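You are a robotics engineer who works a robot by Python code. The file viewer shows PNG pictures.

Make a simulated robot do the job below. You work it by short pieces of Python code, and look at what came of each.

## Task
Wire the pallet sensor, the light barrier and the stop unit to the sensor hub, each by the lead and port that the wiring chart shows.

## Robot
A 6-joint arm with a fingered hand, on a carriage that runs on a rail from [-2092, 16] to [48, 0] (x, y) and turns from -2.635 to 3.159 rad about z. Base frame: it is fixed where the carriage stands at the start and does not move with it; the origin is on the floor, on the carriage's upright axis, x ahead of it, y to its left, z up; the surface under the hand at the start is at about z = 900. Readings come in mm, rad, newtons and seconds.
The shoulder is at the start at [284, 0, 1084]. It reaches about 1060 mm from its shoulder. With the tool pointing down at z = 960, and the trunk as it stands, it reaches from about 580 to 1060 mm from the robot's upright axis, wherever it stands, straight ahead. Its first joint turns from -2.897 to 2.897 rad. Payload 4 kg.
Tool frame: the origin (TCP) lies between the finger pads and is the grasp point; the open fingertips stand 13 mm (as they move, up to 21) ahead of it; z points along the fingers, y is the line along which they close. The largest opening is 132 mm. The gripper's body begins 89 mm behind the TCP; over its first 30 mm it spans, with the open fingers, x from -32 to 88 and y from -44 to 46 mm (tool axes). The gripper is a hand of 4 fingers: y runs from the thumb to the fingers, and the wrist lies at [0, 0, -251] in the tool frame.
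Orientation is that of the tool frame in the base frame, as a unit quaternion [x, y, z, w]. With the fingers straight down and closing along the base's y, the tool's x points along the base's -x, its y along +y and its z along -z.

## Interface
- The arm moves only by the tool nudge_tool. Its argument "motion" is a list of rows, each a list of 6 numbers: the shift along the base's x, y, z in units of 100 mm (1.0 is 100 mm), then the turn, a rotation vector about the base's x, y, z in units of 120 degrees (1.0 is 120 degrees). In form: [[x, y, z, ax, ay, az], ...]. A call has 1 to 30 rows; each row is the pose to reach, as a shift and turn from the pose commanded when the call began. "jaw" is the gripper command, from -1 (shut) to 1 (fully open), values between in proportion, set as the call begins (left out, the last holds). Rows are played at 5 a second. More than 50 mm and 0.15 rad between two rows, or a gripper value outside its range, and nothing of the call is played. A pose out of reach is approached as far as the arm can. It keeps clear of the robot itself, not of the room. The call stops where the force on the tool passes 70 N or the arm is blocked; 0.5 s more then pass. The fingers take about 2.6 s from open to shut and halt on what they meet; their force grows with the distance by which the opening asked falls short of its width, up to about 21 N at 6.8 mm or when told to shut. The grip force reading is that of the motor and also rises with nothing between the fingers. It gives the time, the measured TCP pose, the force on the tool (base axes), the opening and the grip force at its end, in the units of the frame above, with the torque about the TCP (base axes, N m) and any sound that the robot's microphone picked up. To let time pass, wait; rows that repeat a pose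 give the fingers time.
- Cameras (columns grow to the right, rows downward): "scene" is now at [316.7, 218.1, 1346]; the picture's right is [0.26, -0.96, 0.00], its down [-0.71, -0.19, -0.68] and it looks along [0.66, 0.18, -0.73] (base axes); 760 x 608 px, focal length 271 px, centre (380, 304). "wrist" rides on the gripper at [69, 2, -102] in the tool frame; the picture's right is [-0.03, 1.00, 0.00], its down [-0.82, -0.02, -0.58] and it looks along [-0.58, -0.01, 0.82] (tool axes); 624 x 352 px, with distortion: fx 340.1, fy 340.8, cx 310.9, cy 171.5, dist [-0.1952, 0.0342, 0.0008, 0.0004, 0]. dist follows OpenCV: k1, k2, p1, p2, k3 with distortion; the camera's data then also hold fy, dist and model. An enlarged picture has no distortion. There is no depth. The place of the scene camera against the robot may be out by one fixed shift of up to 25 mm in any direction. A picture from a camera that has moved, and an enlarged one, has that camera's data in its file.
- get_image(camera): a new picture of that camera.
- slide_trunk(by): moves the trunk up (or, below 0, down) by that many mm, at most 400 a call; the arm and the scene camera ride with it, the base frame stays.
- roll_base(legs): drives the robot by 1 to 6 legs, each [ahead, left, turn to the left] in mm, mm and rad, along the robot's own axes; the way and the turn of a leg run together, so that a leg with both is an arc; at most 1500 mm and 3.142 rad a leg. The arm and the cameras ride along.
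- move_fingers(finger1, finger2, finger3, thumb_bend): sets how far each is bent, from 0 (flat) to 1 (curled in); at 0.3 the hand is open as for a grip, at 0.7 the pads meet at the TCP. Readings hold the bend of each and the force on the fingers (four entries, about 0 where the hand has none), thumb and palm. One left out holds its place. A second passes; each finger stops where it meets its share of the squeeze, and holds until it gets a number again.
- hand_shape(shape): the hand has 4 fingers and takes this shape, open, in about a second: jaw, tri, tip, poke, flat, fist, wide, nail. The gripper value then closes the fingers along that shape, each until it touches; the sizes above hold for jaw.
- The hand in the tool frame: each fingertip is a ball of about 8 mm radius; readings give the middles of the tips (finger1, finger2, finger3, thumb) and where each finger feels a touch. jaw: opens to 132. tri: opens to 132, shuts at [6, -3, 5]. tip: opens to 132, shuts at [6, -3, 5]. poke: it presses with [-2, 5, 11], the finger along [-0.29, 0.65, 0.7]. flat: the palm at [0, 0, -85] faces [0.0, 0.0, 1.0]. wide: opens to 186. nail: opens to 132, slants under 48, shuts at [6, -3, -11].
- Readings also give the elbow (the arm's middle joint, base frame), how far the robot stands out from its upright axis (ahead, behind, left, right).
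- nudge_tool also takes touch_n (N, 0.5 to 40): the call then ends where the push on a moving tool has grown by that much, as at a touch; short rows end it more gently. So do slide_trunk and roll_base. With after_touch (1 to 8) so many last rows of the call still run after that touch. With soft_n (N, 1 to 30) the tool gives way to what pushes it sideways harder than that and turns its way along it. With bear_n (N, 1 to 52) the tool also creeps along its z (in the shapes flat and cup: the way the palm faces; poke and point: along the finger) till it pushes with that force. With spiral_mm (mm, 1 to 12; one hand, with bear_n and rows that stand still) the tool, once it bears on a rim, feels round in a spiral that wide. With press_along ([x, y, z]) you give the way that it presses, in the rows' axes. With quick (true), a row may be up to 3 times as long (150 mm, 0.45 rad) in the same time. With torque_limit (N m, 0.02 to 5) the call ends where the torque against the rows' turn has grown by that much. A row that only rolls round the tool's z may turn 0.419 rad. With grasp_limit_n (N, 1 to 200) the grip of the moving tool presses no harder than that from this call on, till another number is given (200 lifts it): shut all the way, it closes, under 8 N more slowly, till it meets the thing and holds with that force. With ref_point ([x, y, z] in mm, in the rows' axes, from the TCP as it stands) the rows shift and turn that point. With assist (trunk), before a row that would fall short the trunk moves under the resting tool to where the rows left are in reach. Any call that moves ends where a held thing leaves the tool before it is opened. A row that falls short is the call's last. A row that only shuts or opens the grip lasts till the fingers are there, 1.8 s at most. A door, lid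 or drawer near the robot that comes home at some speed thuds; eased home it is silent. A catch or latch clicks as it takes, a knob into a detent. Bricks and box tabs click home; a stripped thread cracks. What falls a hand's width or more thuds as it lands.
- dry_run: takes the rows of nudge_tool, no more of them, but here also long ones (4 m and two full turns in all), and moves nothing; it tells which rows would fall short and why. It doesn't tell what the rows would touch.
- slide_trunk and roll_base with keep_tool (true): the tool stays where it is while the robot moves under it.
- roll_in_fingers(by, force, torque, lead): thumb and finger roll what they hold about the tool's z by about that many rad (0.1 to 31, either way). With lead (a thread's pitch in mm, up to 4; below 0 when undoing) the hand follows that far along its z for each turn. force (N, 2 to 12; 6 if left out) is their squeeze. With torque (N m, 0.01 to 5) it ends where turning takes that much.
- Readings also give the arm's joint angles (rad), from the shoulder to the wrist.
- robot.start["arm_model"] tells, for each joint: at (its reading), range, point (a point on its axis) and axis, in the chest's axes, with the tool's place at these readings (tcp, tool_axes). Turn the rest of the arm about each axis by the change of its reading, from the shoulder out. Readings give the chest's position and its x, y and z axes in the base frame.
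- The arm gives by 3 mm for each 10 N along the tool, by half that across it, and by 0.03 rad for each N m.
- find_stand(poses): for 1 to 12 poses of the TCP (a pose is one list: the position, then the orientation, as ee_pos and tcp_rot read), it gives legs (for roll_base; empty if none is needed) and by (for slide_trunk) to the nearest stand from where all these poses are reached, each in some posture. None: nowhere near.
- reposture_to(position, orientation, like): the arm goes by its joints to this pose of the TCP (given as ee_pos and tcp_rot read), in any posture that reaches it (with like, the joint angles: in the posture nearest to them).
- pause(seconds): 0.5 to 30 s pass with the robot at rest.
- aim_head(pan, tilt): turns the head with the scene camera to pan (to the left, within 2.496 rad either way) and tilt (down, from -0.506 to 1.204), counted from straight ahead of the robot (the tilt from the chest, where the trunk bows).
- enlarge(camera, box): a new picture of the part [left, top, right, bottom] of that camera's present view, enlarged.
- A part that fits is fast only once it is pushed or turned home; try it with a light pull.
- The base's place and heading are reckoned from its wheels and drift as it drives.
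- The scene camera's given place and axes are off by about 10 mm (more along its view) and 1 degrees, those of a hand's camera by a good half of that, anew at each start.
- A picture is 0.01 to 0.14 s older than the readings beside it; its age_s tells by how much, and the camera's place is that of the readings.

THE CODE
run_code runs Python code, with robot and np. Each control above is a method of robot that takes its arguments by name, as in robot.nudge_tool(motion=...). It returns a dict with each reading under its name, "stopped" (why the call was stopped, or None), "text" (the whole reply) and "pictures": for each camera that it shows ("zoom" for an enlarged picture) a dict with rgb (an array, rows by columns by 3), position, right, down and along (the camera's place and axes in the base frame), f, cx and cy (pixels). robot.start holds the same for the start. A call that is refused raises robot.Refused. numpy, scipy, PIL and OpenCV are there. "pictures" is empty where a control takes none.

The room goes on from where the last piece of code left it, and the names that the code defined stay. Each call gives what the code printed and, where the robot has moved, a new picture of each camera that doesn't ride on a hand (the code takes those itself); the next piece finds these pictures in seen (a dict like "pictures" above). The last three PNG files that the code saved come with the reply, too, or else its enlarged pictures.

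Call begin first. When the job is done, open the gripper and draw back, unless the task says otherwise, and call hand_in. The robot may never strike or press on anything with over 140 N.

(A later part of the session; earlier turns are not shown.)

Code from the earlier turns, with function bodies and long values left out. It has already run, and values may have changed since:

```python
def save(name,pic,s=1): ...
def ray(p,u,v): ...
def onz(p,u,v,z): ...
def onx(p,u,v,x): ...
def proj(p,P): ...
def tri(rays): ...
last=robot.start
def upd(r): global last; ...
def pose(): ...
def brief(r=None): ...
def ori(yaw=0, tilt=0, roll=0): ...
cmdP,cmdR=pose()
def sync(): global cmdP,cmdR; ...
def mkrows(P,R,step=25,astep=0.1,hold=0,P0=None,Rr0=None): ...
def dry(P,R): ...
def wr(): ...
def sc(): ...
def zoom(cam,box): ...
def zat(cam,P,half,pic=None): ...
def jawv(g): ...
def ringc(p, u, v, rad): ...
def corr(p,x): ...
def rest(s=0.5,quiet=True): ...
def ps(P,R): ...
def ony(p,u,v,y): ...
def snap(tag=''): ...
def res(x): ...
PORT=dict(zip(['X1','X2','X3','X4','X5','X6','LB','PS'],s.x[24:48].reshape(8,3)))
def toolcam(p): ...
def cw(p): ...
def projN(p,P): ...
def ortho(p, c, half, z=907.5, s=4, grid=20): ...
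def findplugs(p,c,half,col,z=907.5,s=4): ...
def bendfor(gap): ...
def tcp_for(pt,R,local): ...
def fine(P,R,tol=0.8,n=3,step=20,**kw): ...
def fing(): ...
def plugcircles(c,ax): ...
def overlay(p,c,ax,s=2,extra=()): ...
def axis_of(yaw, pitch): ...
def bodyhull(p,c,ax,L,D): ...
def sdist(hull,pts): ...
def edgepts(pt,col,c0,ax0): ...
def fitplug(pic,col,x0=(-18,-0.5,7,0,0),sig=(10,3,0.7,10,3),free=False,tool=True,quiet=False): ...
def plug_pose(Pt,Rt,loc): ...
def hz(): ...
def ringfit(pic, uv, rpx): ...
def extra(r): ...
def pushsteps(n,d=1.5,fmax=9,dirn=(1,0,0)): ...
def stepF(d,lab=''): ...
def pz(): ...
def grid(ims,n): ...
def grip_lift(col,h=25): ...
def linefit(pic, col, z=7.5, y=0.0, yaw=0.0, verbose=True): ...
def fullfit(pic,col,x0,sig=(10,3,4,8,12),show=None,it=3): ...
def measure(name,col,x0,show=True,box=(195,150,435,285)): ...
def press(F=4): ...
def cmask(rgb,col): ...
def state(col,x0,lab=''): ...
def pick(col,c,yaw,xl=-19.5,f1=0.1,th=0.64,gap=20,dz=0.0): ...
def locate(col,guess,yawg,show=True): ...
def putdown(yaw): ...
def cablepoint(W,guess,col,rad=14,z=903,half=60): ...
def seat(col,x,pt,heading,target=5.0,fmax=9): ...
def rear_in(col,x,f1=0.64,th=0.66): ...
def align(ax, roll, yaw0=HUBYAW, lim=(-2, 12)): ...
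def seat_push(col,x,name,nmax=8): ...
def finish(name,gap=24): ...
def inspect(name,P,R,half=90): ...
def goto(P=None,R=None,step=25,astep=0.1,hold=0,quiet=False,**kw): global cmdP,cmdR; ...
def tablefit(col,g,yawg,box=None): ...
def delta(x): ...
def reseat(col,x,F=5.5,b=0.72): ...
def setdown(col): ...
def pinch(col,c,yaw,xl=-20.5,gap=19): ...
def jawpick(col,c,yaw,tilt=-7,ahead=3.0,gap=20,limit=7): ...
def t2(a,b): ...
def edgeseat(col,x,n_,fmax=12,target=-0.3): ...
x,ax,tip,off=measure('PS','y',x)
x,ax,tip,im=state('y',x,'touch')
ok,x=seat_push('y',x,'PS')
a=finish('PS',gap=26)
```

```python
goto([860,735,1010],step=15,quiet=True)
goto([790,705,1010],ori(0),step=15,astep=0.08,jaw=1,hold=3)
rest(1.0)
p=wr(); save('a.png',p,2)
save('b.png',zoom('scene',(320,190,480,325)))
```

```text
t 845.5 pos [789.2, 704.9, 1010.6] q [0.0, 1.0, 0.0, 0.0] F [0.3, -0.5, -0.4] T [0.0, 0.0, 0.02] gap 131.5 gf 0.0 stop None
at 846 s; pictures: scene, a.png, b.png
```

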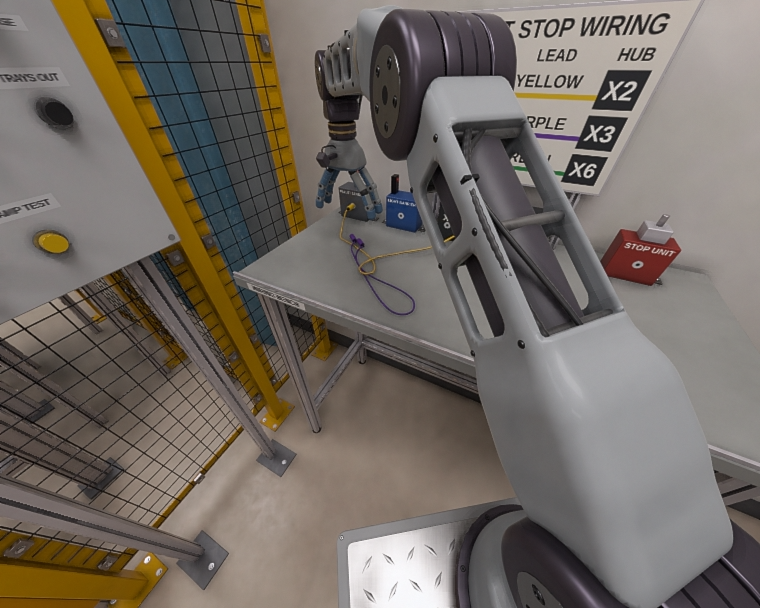

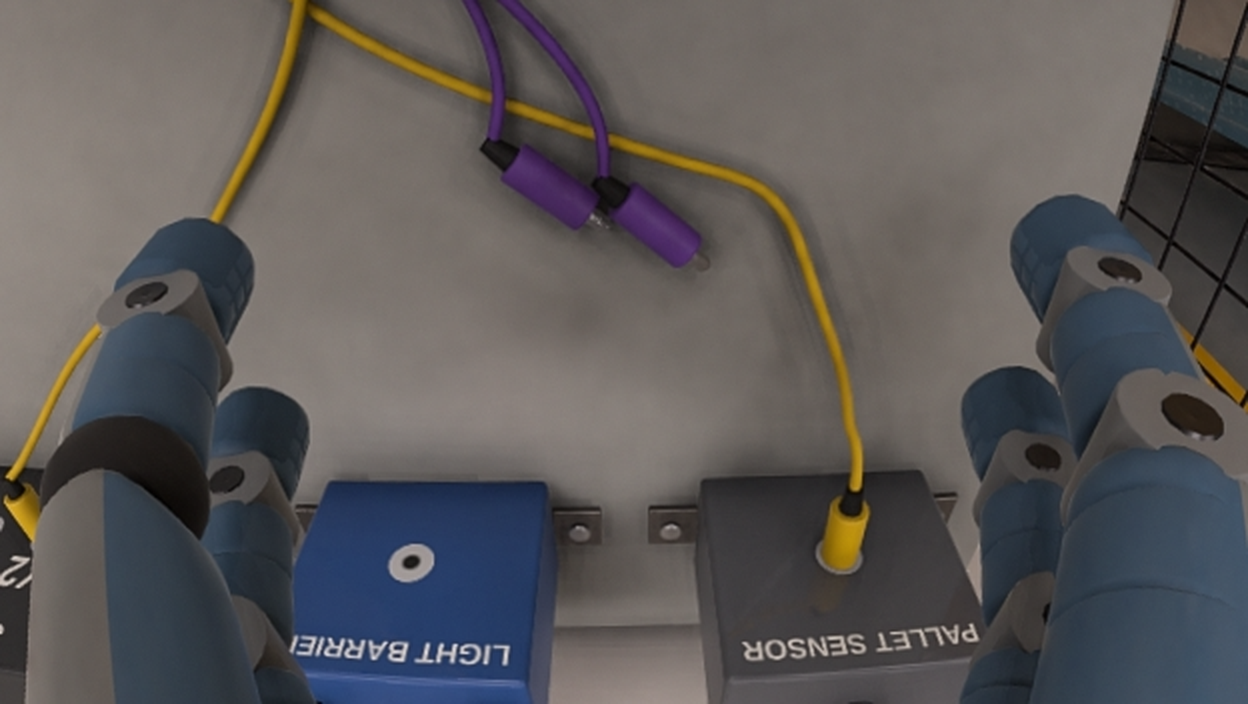

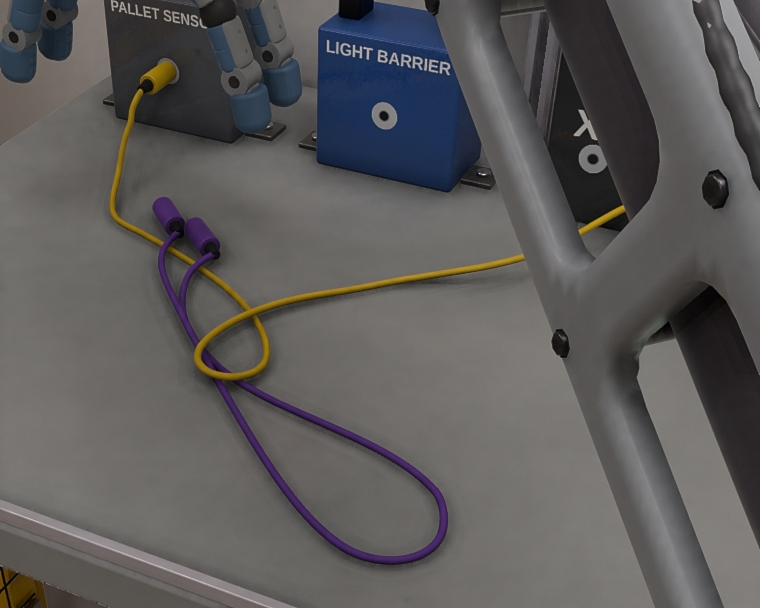

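```python
W=cw(wr()); o,im=findplugs(W,(790,710),60,'p',z=908); save('a.png',im,2)
goto([700,620,1010],step=20,hold=1); rest(1.0)
W=cw(wr()); im,raw,X,Y=ortho(W,(740,620),130,z=904,s=3.5); save('b.png',im); save('c.png',wr(),2)
```

```text
p centre [813.86 715.17] angle 46.6 size [29.4 14.1]
p centre [799.29 682.56] angle 50.2 size [29.12 14.52]
t 848.2 pos [699.6, 620.1, 1008.0] q [0.0, 1.0, 0.001, 0.0] F [0.5, 0.1, 0.1] T [-0.03, 0.01, 0.04] gap 131.5 gf 0.1 stop None
at 849 s; pictures: scene, a.png, b.png, c.png
```

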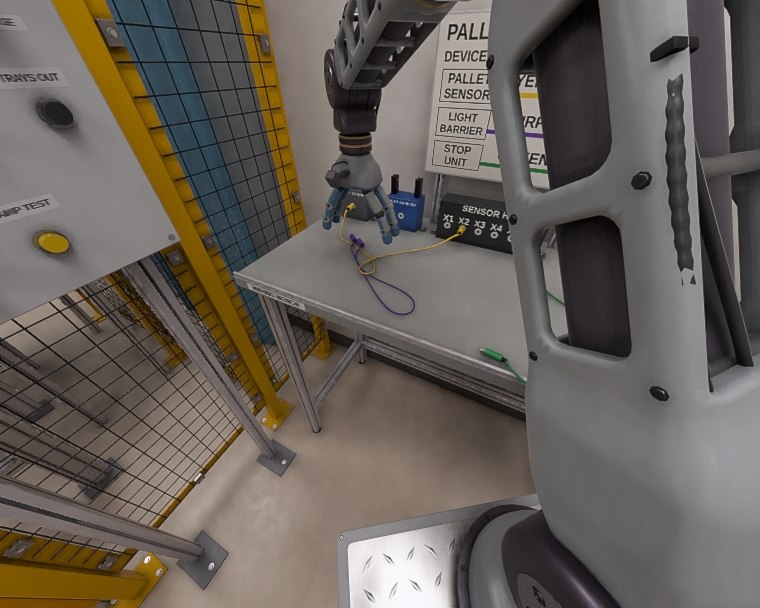

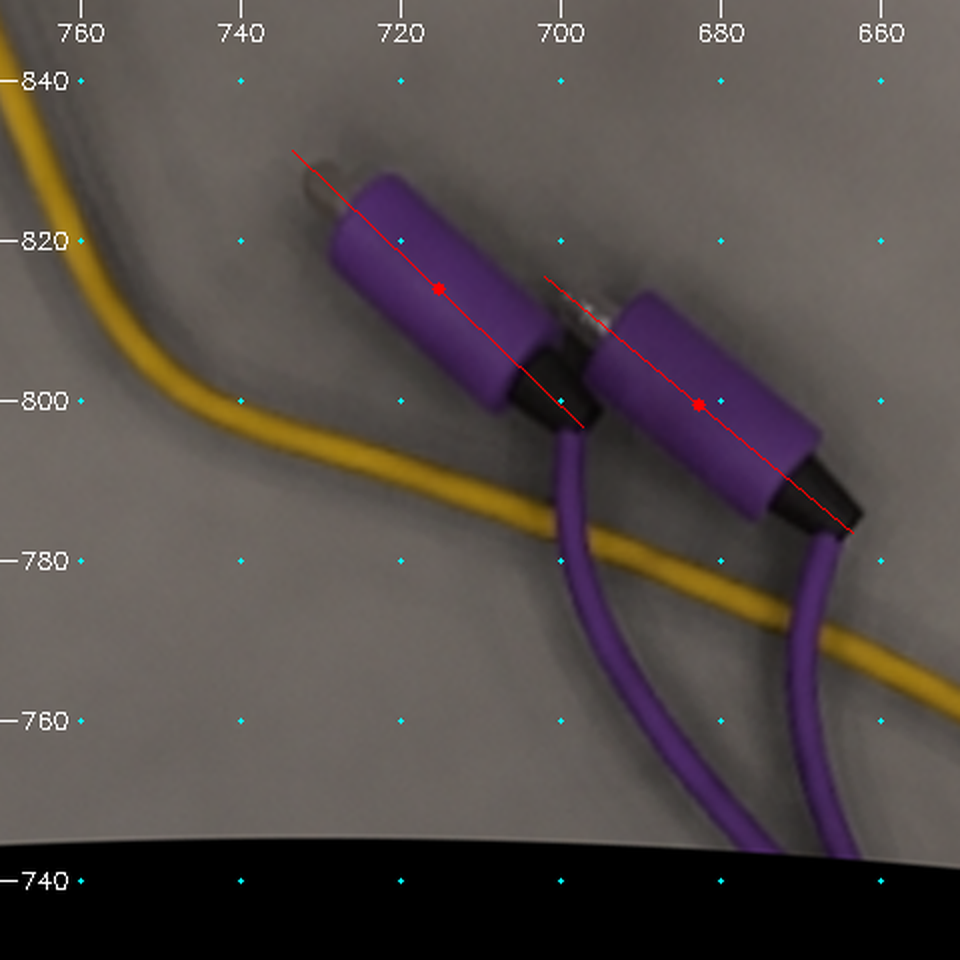

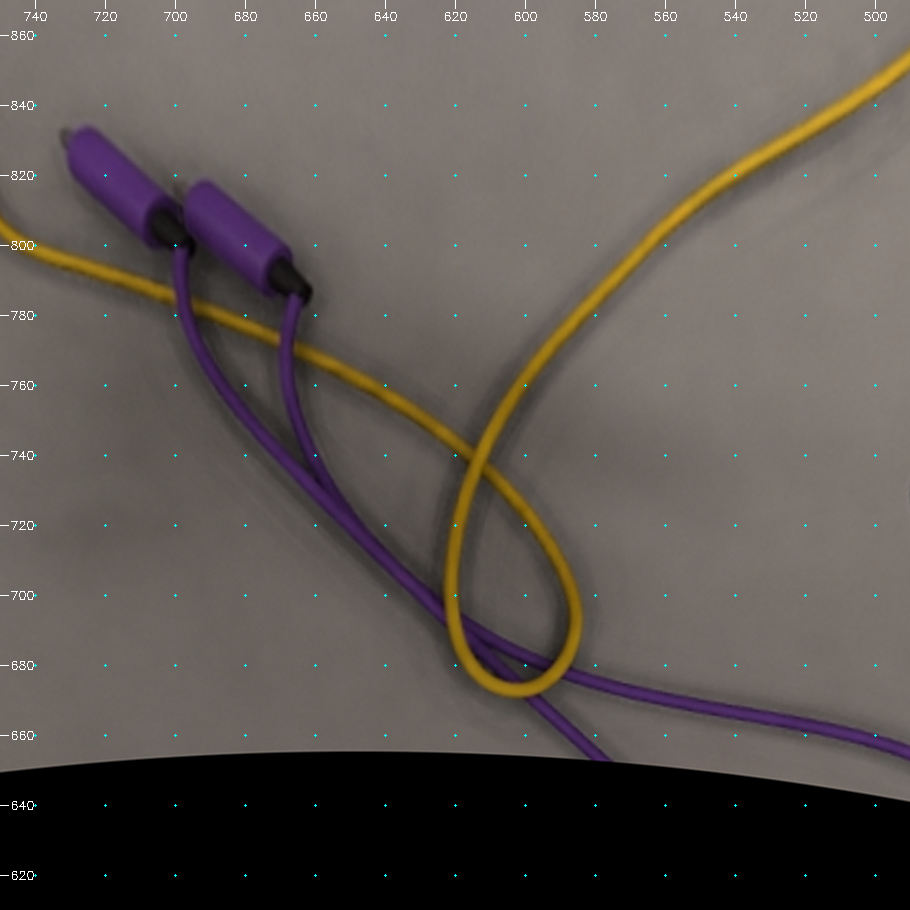

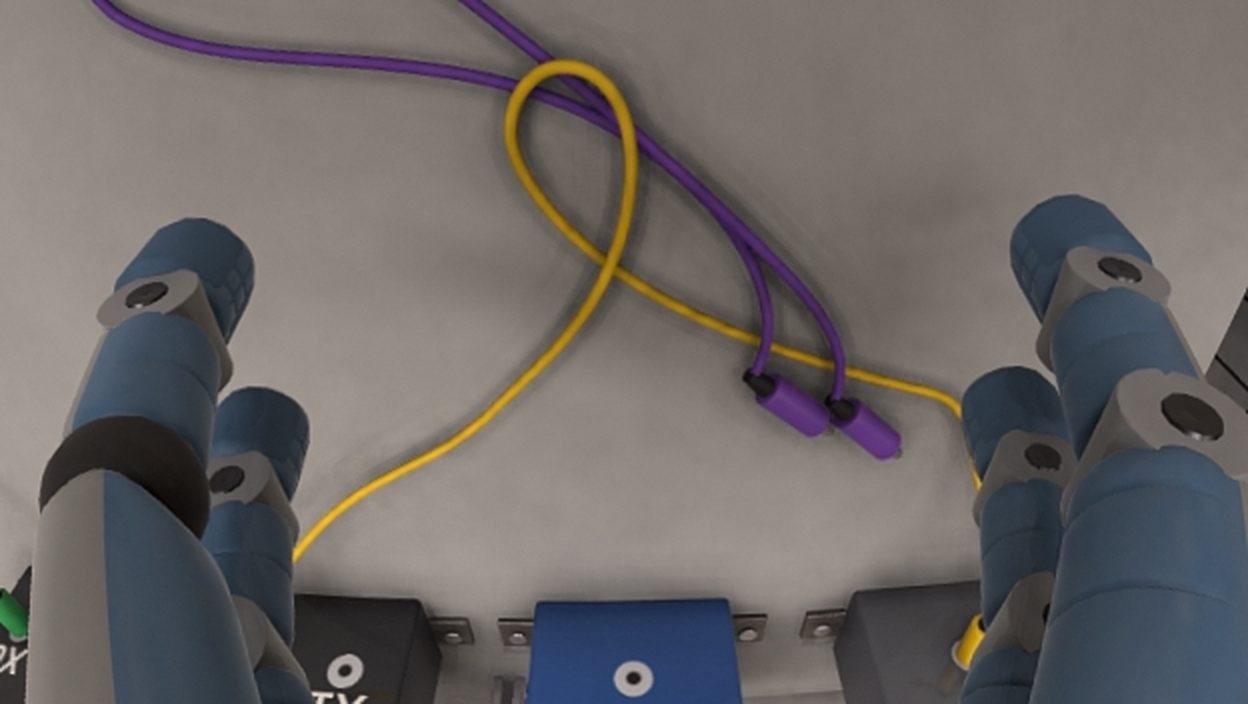

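```python
cA=np.array([813.9,715.2]); yA=46.6
Rg=ori(yA)
goto(tcp_for([cA[0],cA[1],975],Rg,[-20.5,0,7]),Rg,step=20,astep=0.1,hold=1)
upd(robot.move_fingers(finger1=0.1,thumb_bend=0.1,finger2=bendfor(19),finger3=bendfor(19))); rest(2.5)
goto(cmdP+[0,0,-35],step=10,hold=1); rest(0.5)
print(last['fingertips'])
c,yaw,x,im=tablefit('p',cA,yA); save('a.png',im); save('b.png',wr(),2)
```

```text
t 851.5 pos [799.4, 699.9, 981.6] q [-0.397, 0.918, 0.0, -0.001] F [0.4, 0.5, 0.2] T [0.01, 0.0, 0.0] gap 131.5 gf 0.1 stop None
t 856.6 pos [800.9, 700.8, 946.0] q [-0.397, 0.918, 0.0, -0.001] F [-0.7, -0.7, 0.2] T [0.01, 0.01, 0.0] gap 177.3 gf 0.0 stop None
[[17.7, 94.7, -6.8], [-17.8, 18.2, 5.0], [-17.7, -18.5, 4.5], [18.9, -98.2, -8.1]]
full [-18.47   0.54  39.79   0.81  -0.28] n 60 med 0.24 tip [-41.62   0.86  39.68]
plug [813.09 714.6  906.37] on table [812.35 713.8  908.  ] heading 47.58151996546727
at 857 s; pictures: scene, a.png, b.png
```

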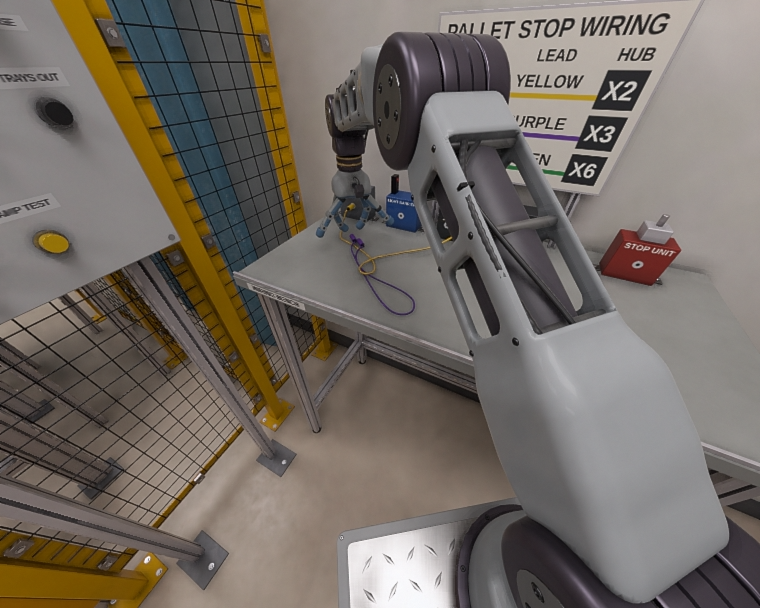

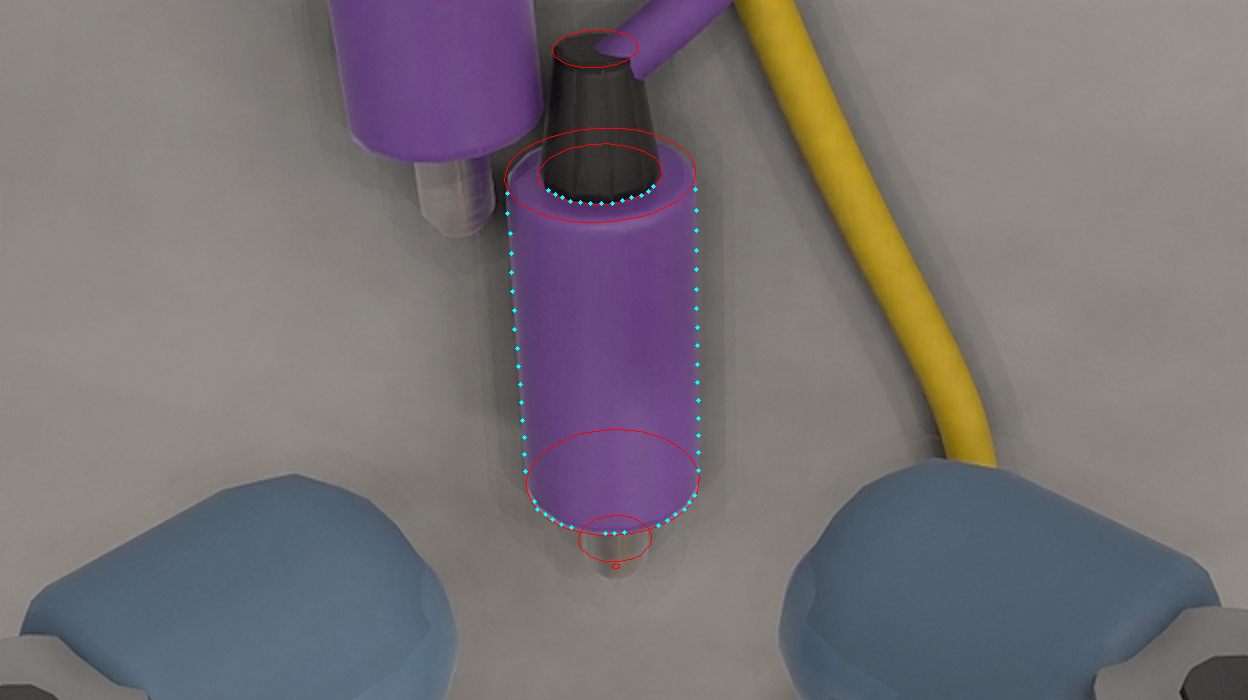

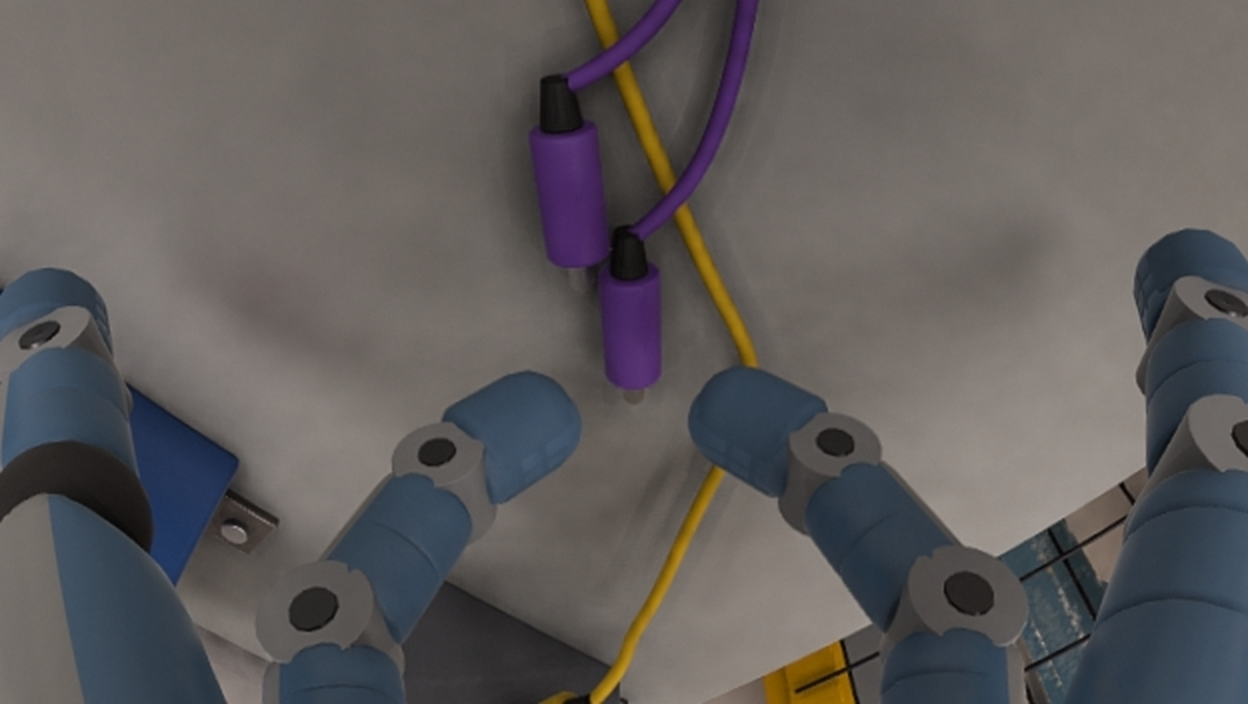

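```python
def down(col,c,yaw,xl=-20.5,gap=19,th=0.65,y0=0.3):
    Rg=ori(yaw)
    upd(robot.move_fingers(finger1=0.1,thumb_bend=th,finger2=bendfor(gap),finger3=bendfor(gap)))
    fine(tcp_for([c[0],c[1],920],Rg,[xl,y0,7]),Rg,step=10)
    x,ax,tip,im=state(col,(xl,0,19,0,0),'above')
    goto(cmdP+cmdR.apply([x[0]-xl,x[1]-y0,0])*[1,1,0],hold=2,quiet=True)
    goto(cmdP+[0,0,-18],step=1,touch_n=2.5,quiet=True)
    x,ax,tip,im=state(col,(xl,0,7,0,0),'down'); print(last['ee_pos'],last['ft_force'])
    return x,ax,tip,im
x,ax,tip,im=down('p',c,yaw,xl=-19.5,gap=14,th=0.1); save('a.png',im); save('b.png',wr(),2)
```

```text
t 861.3 pos [799.2, 700.0, 926.7] q [-0.404, 0.915, 0.0, -0.001] F [-0.2, -0.4, -0.4] T [0.02, -0.04, 0.0] gap 177.2 gf 0.0 stop None
above t 861.3 ff [0.1, 0.0, 0.0, 0.0] tips [[-18.0, 16.5, 4.6], [-17.9, -15.7, 5.5]] touch None full [-19.56   1.09  20.38  -0.18  -0.37] n 60 med 0.19 tip [-42.71   1.01  20.23]
down t 865.3 ff [0.0, 0.0, 0.0, 0.0] tips [[-18.0, 16.5, 4.6], [-17.9, -15.7, 5.5]] touch None full [-19.67  -0.29   8.34  -0.19  -0.25] n 57 med 0.19 tip [-42.82  -0.36   8.24]
[799.7, 700.0, 916.3] [0.1, 0.2, 0.4]
at 865 s; pictures: scene, a.png, b.png
```

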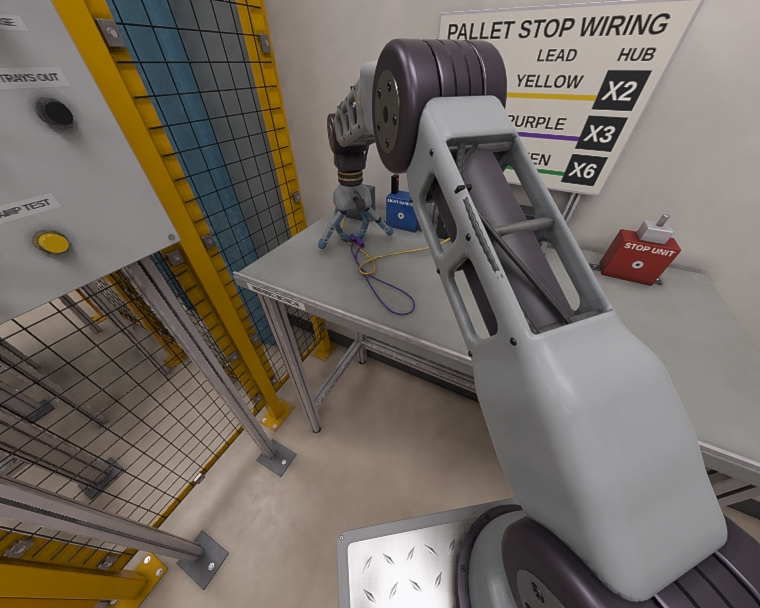

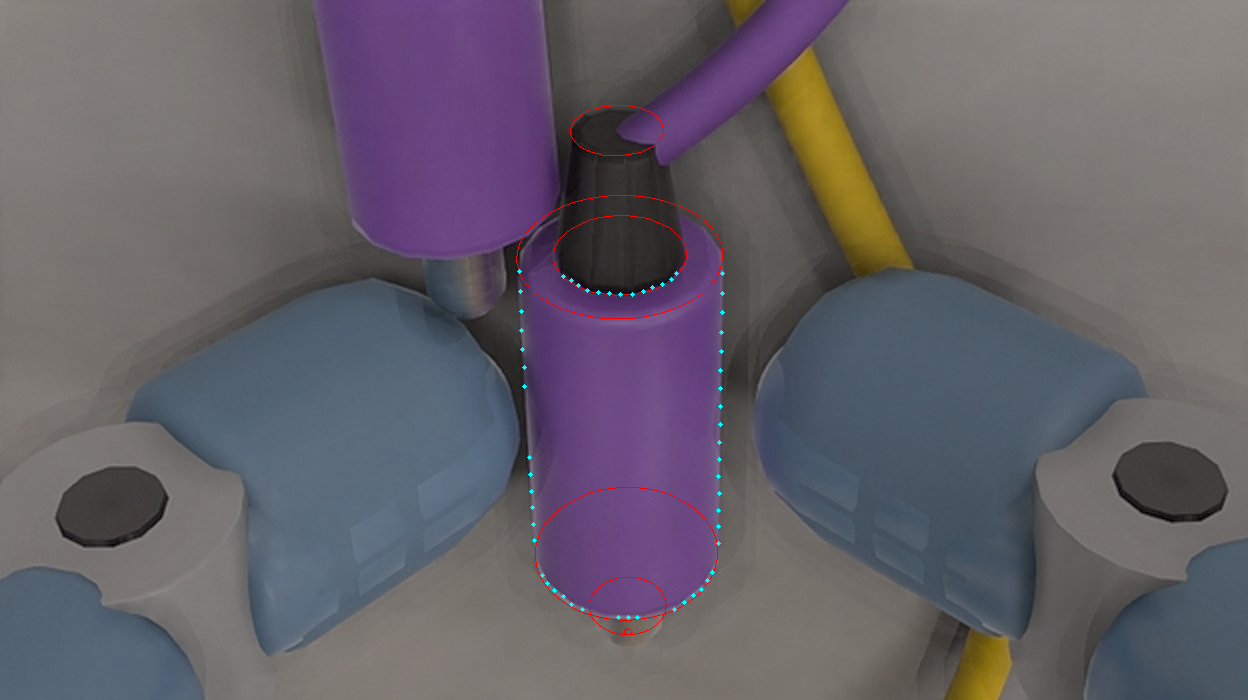

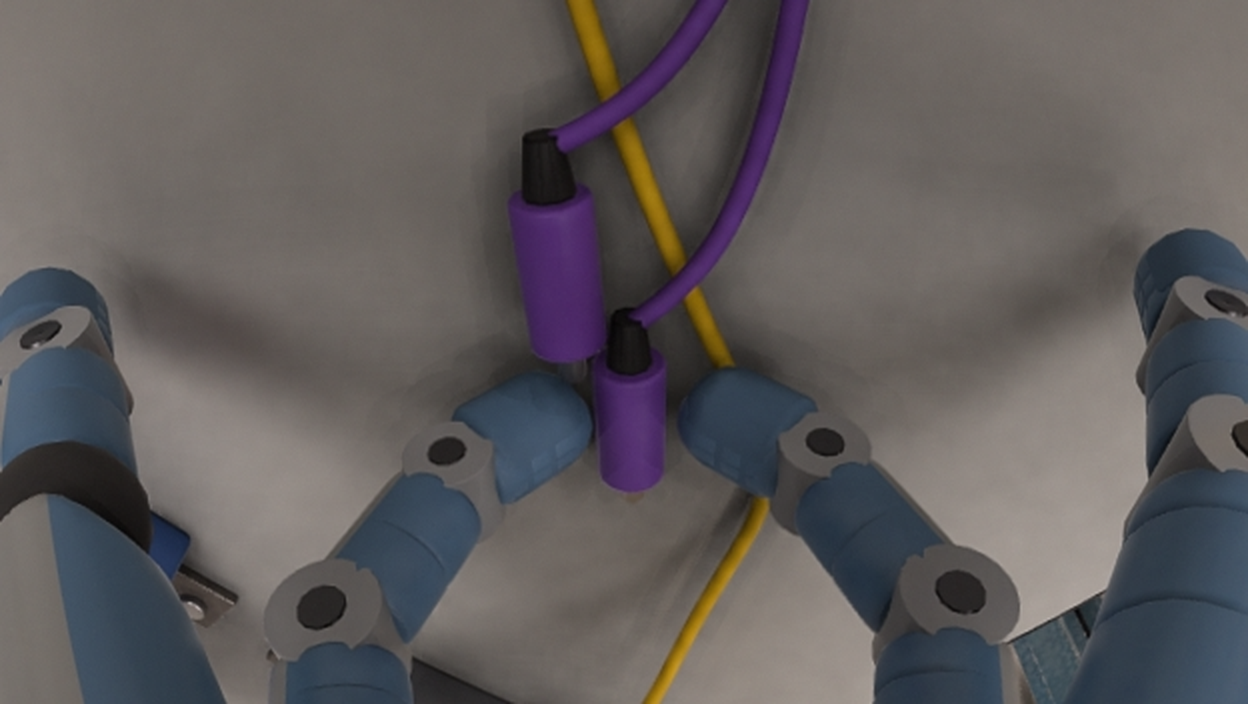

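```python
print(cmdP)
for i in range(5):
    r=goto(cmdP+[0,0,-0.7],hold=2,quiet=True); print(cmdP,last['ee_pos'],r.get('mean force',r['ft_force']),last['finger forces'][:4],last.get('touch'))
    if max(last['finger forces'][1:3])>1.5: break
x,ax,tip,im=state('p',x,'down'); save('a.png',im)
```

```text
[799.7 700.  916.3]
[799.7 700.  915.6] [799.6, 700.1, 916.1] [-0.52, 0.08, 2.08] [0.0, 0.0, 0.0, 0.1] None
[799.7 700.  914.9] [799.6, 700.1, 916.0] [-0.35, -0.09, 1.95] [0.1, 0.0, 0.0, 0.0] None
[799.7 700.  914.2] [800.0, 699.8, 914.2] [-0.84, 0.2, 3.75] [0.0, 0.0, 0.0, 0.0] None
[799.7 700.  913.5] [800.3, 699.5, 913.9] [-1.14, 0.48, 5.98] [0.1, 0.0, 0.1, 0.0] None
[799.7 700.  912.8] [800.1, 701.2, 913.8] [-1.67, -0.72, 5.12] [0.0, 0.0, 0.6, 0.0] [None, None, [-17.1, -16.8, 15.1], None]
down t 869.0 ff [0.0, 0.0, 0.6, 0.0] tips [[-18.0, 16.5, 4.6], [-17.8, -17.3, 4.2]] touch [None, None, [-17.1, -16.8, 15.1], None] full [-19.24  -0.1    7.65  -0.3   -0.16] n 60 med 0.24 tip [-42.39  -0.22   7.59]
at 869 s; pictures: scene, a.png
```

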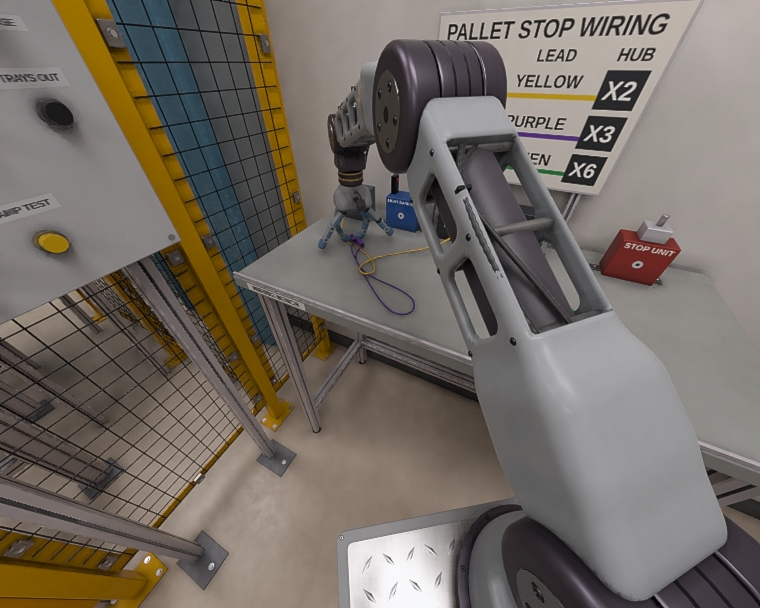

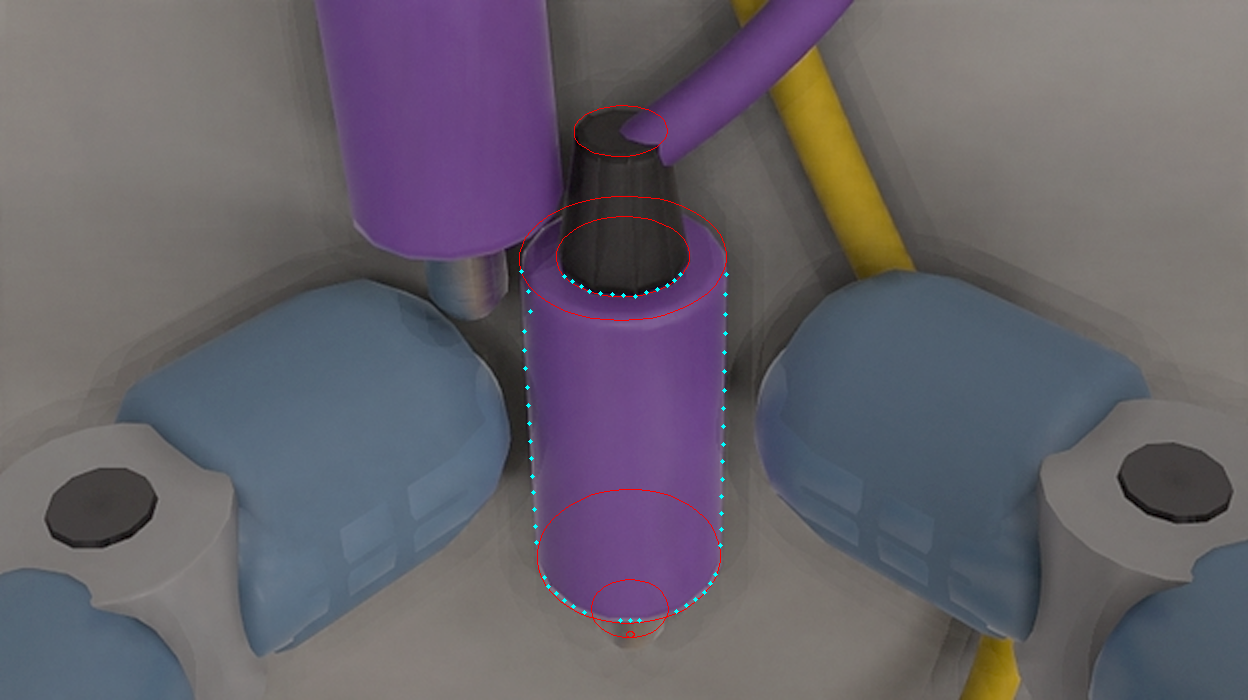

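```python
goto(cmdP+[0,0,1.0],hold=2)
upd(robot.move_fingers(finger2=0.72,finger3=0.72)); x,ax,tip,im=state('p',x,'closed'); delta(x); print(last['ft_force'],last['ee_pos'])
save('a.png',im)
```

```text
t 869.9 pos [799.8, 701.4, 913.8] q [-0.406, 0.914, 0.002, 0.0] F [0.1, 0.3, 4.4] T [0.1, 0.01, 0.0] gap 177.2 gf 0.2 stop None
closed t 870.8 ff [0.0, 4.7, 4.7, 0.0] tips [[-18.0, 13.4, 6.0], [-18.7, -10.6, 4.9]] touch [None, [-18.1, 7.9, 6.6], [-18.9, -4.8, 6.5], None] full [-18.98   2.23   8.03  -0.34   0.34] n 40 med 0.23 tip [-42.13   2.1    8.17]
   delta 2.6 ahead 0.6
[-1.8, 2.2, 5.2] [799.1, 700.0, 915.7]
at 871 s; pictures: scene, a.png
```

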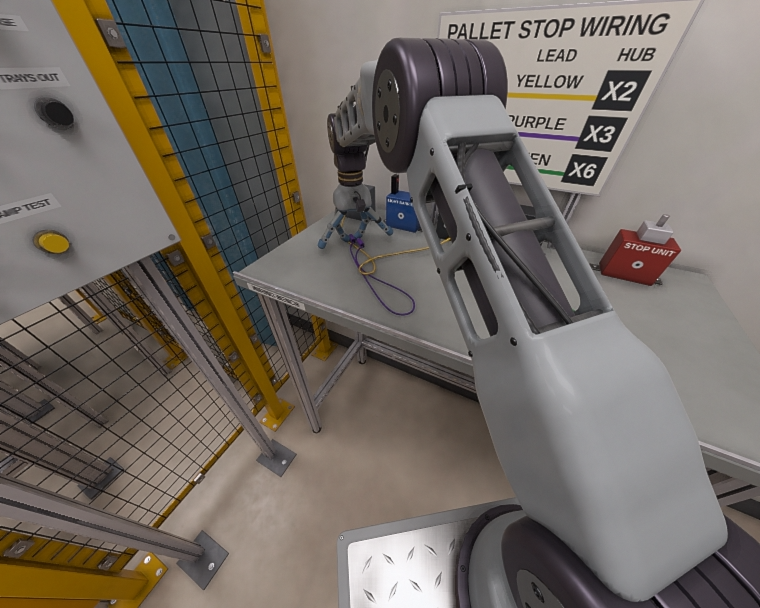

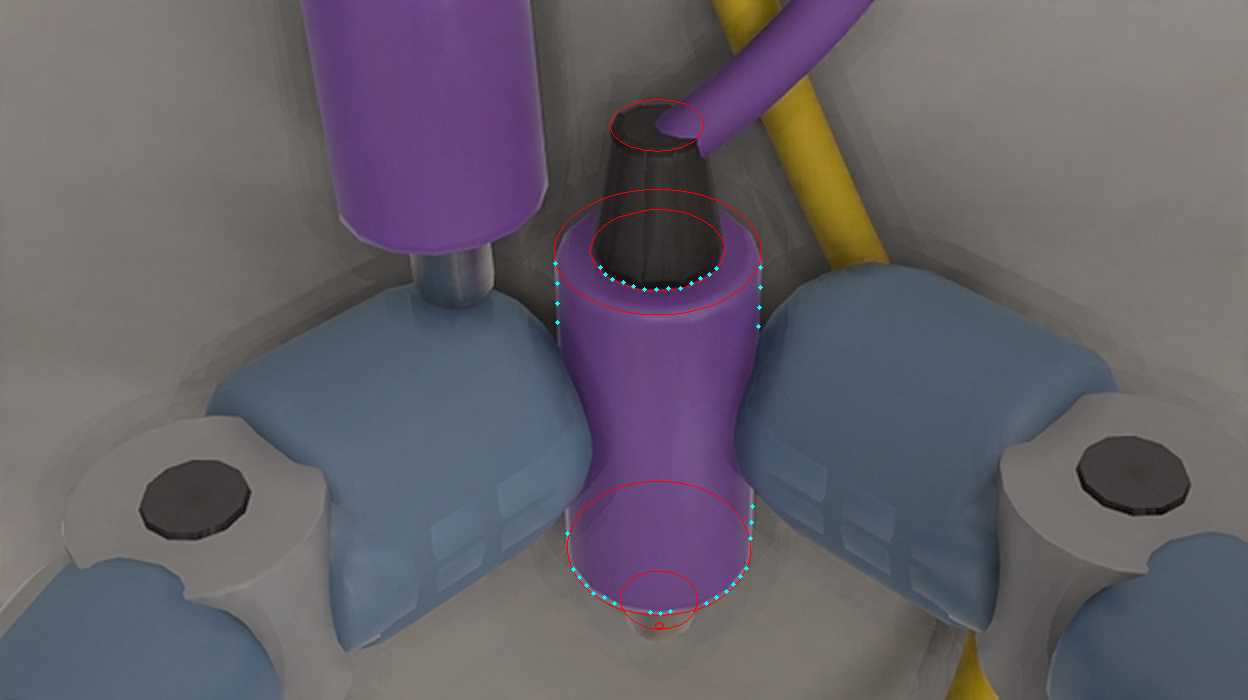

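```python
goto(cmdP+[0,0,18],step=4,hold=1,quiet=True); x,ax,tip,im=state('p',x,'lifted'); d=delta(x)
if tip is not None and x[2]<12:
    goto([822,700,931],ori(30),step=6,astep=0.05,quiet=True)
    goto([850,660,929],ori(5),step=6,astep=0.05,hold=1); x,ax,tip,im=state('p',x,'moved'); d=delta(x)
save('a.png',im); save('b.png',wr(),2)
```

```text
lifted t 872.1 ff [0.1, 5.5, 5.3, 0.1] tips [[-18.0, 13.4, 6.0], [-18.7, -10.6, 4.9]] touch [None, [-17.7, 8.8, 7.5], [-17.8, -5.1, 6.6], None] full [-19.21   1.96   8.54  -0.37   0.05] n 39 med 0.26 tip [-42.36   1.81   8.56]
   delta 3.1 ahead 0.9
t 876.0 pos [850.5, 660.1, 928.2] q [-0.045, 0.999, 0.001, 0.0] F [0.2, -0.5, -0.3] T [-0.02, 0.02, 0.0] gap 177.2 gf 5.5 stop None
moved t 876.0 ff [0.1, 5.5, 5.3, 0.1] tips [[-18.0, 13.4, 6.0], [-18.7, -10.6, 4.9]] touch [None, [-18.0, 7.5, 7.4], [-17.3, -5.3, 7.4], None] full [-19.14   1.92   8.51  -0.33   0.16] n 38 med 0.26 tip [-42.29   1.79   8.58]
   delta 3.1 ahead 0.8
at 876 s; pictures: scene, a.png, b.png
```

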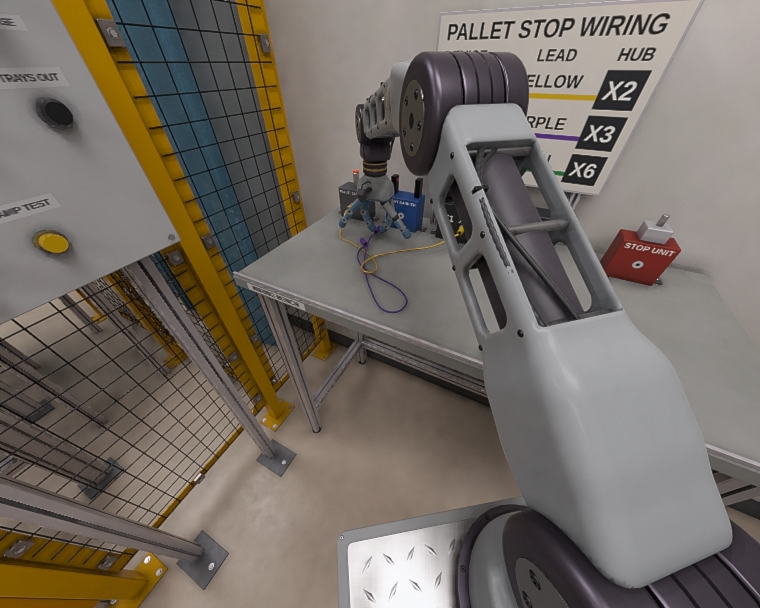

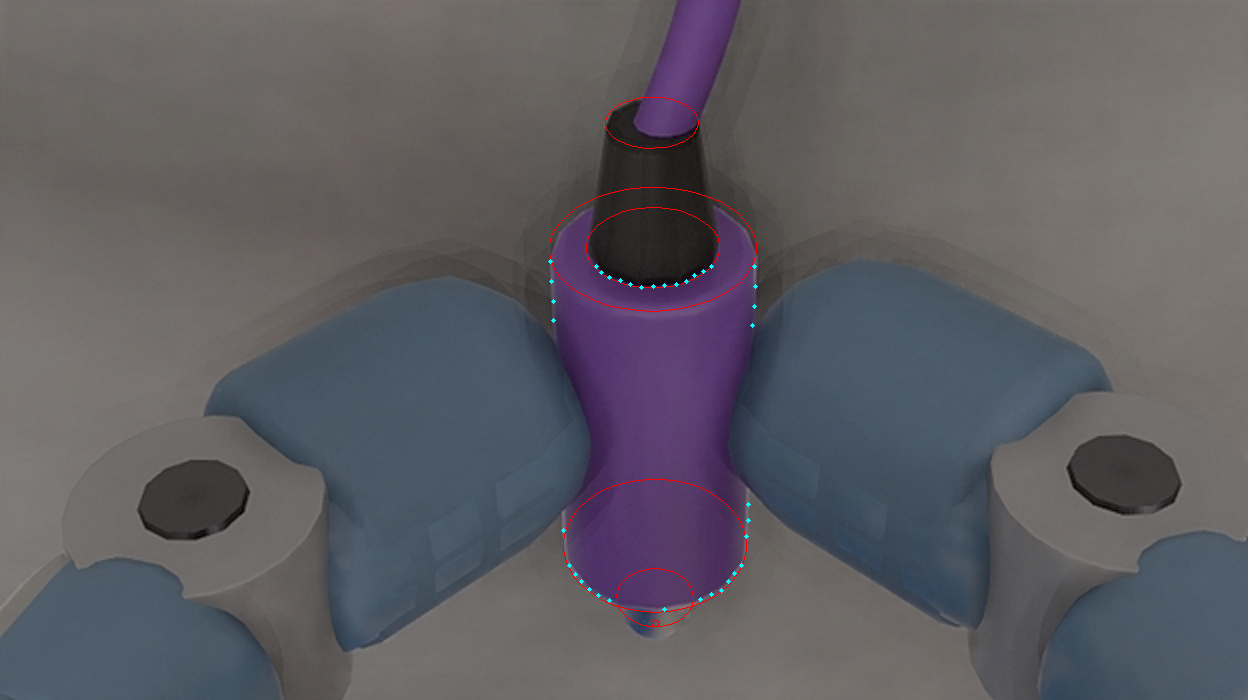

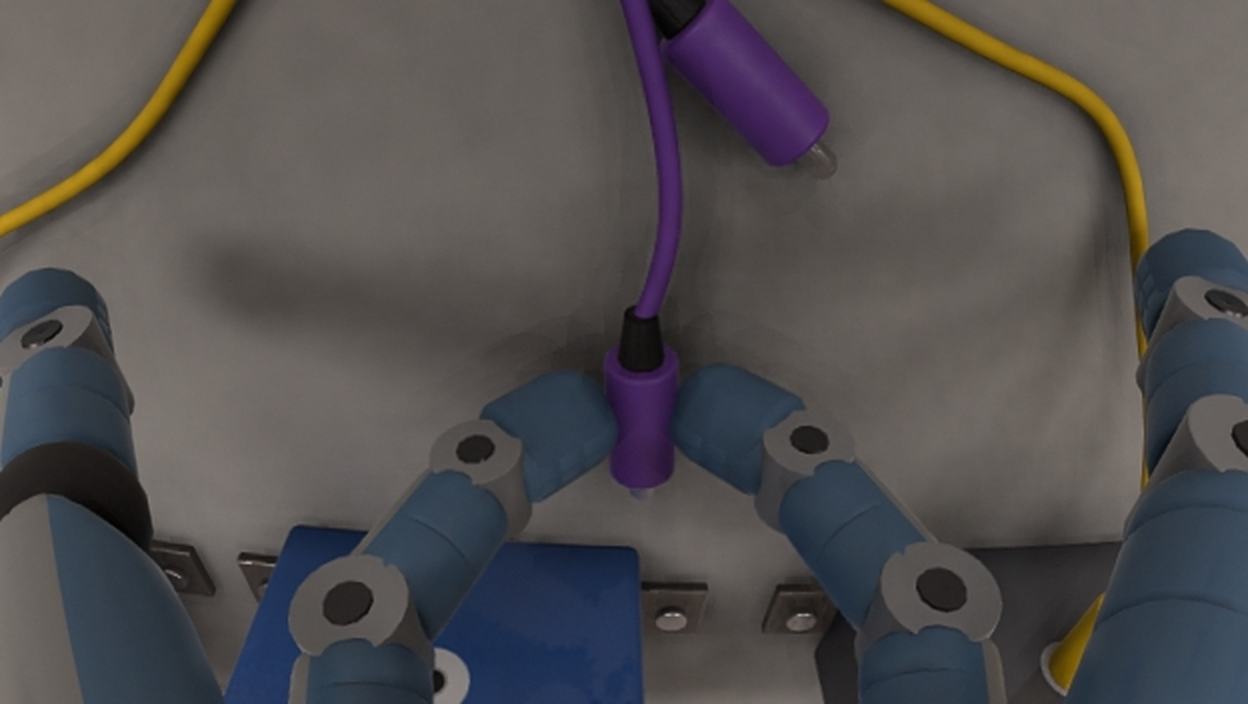

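```python
goto([850,635,927],ori(0),step=6,astep=0.05,hold=1,quiet=True)
setdown('p')
upd(robot.move_fingers(finger1=0.1,thumb_bend=0.65)); rest(2.5); upd(robot.move_fingers(finger1=0.1,thumb_bend=0.65)); print(last['fingertips'])
c,yaw,x,im=tablefit('p',(869,637),0); save('a.png',im); save('b.png',wr(),2)
```

```text
[[17.7, 94.7, -6.8], [-18.1, 20.1, 5.3], [-18.2, -20.0, 4.9], [18.1, -16.4, 4.6]]
full [-19.37   2.33  32.86  -0.37  -0.05] n 57 med 0.23 tip [-42.52   2.18  32.85]
plug [867.57 637.83 907.05] on table [866.88 637.81 908.  ] heading -0.14052398482140865
at 889 s; pictures: scene, a.png, b.png
```

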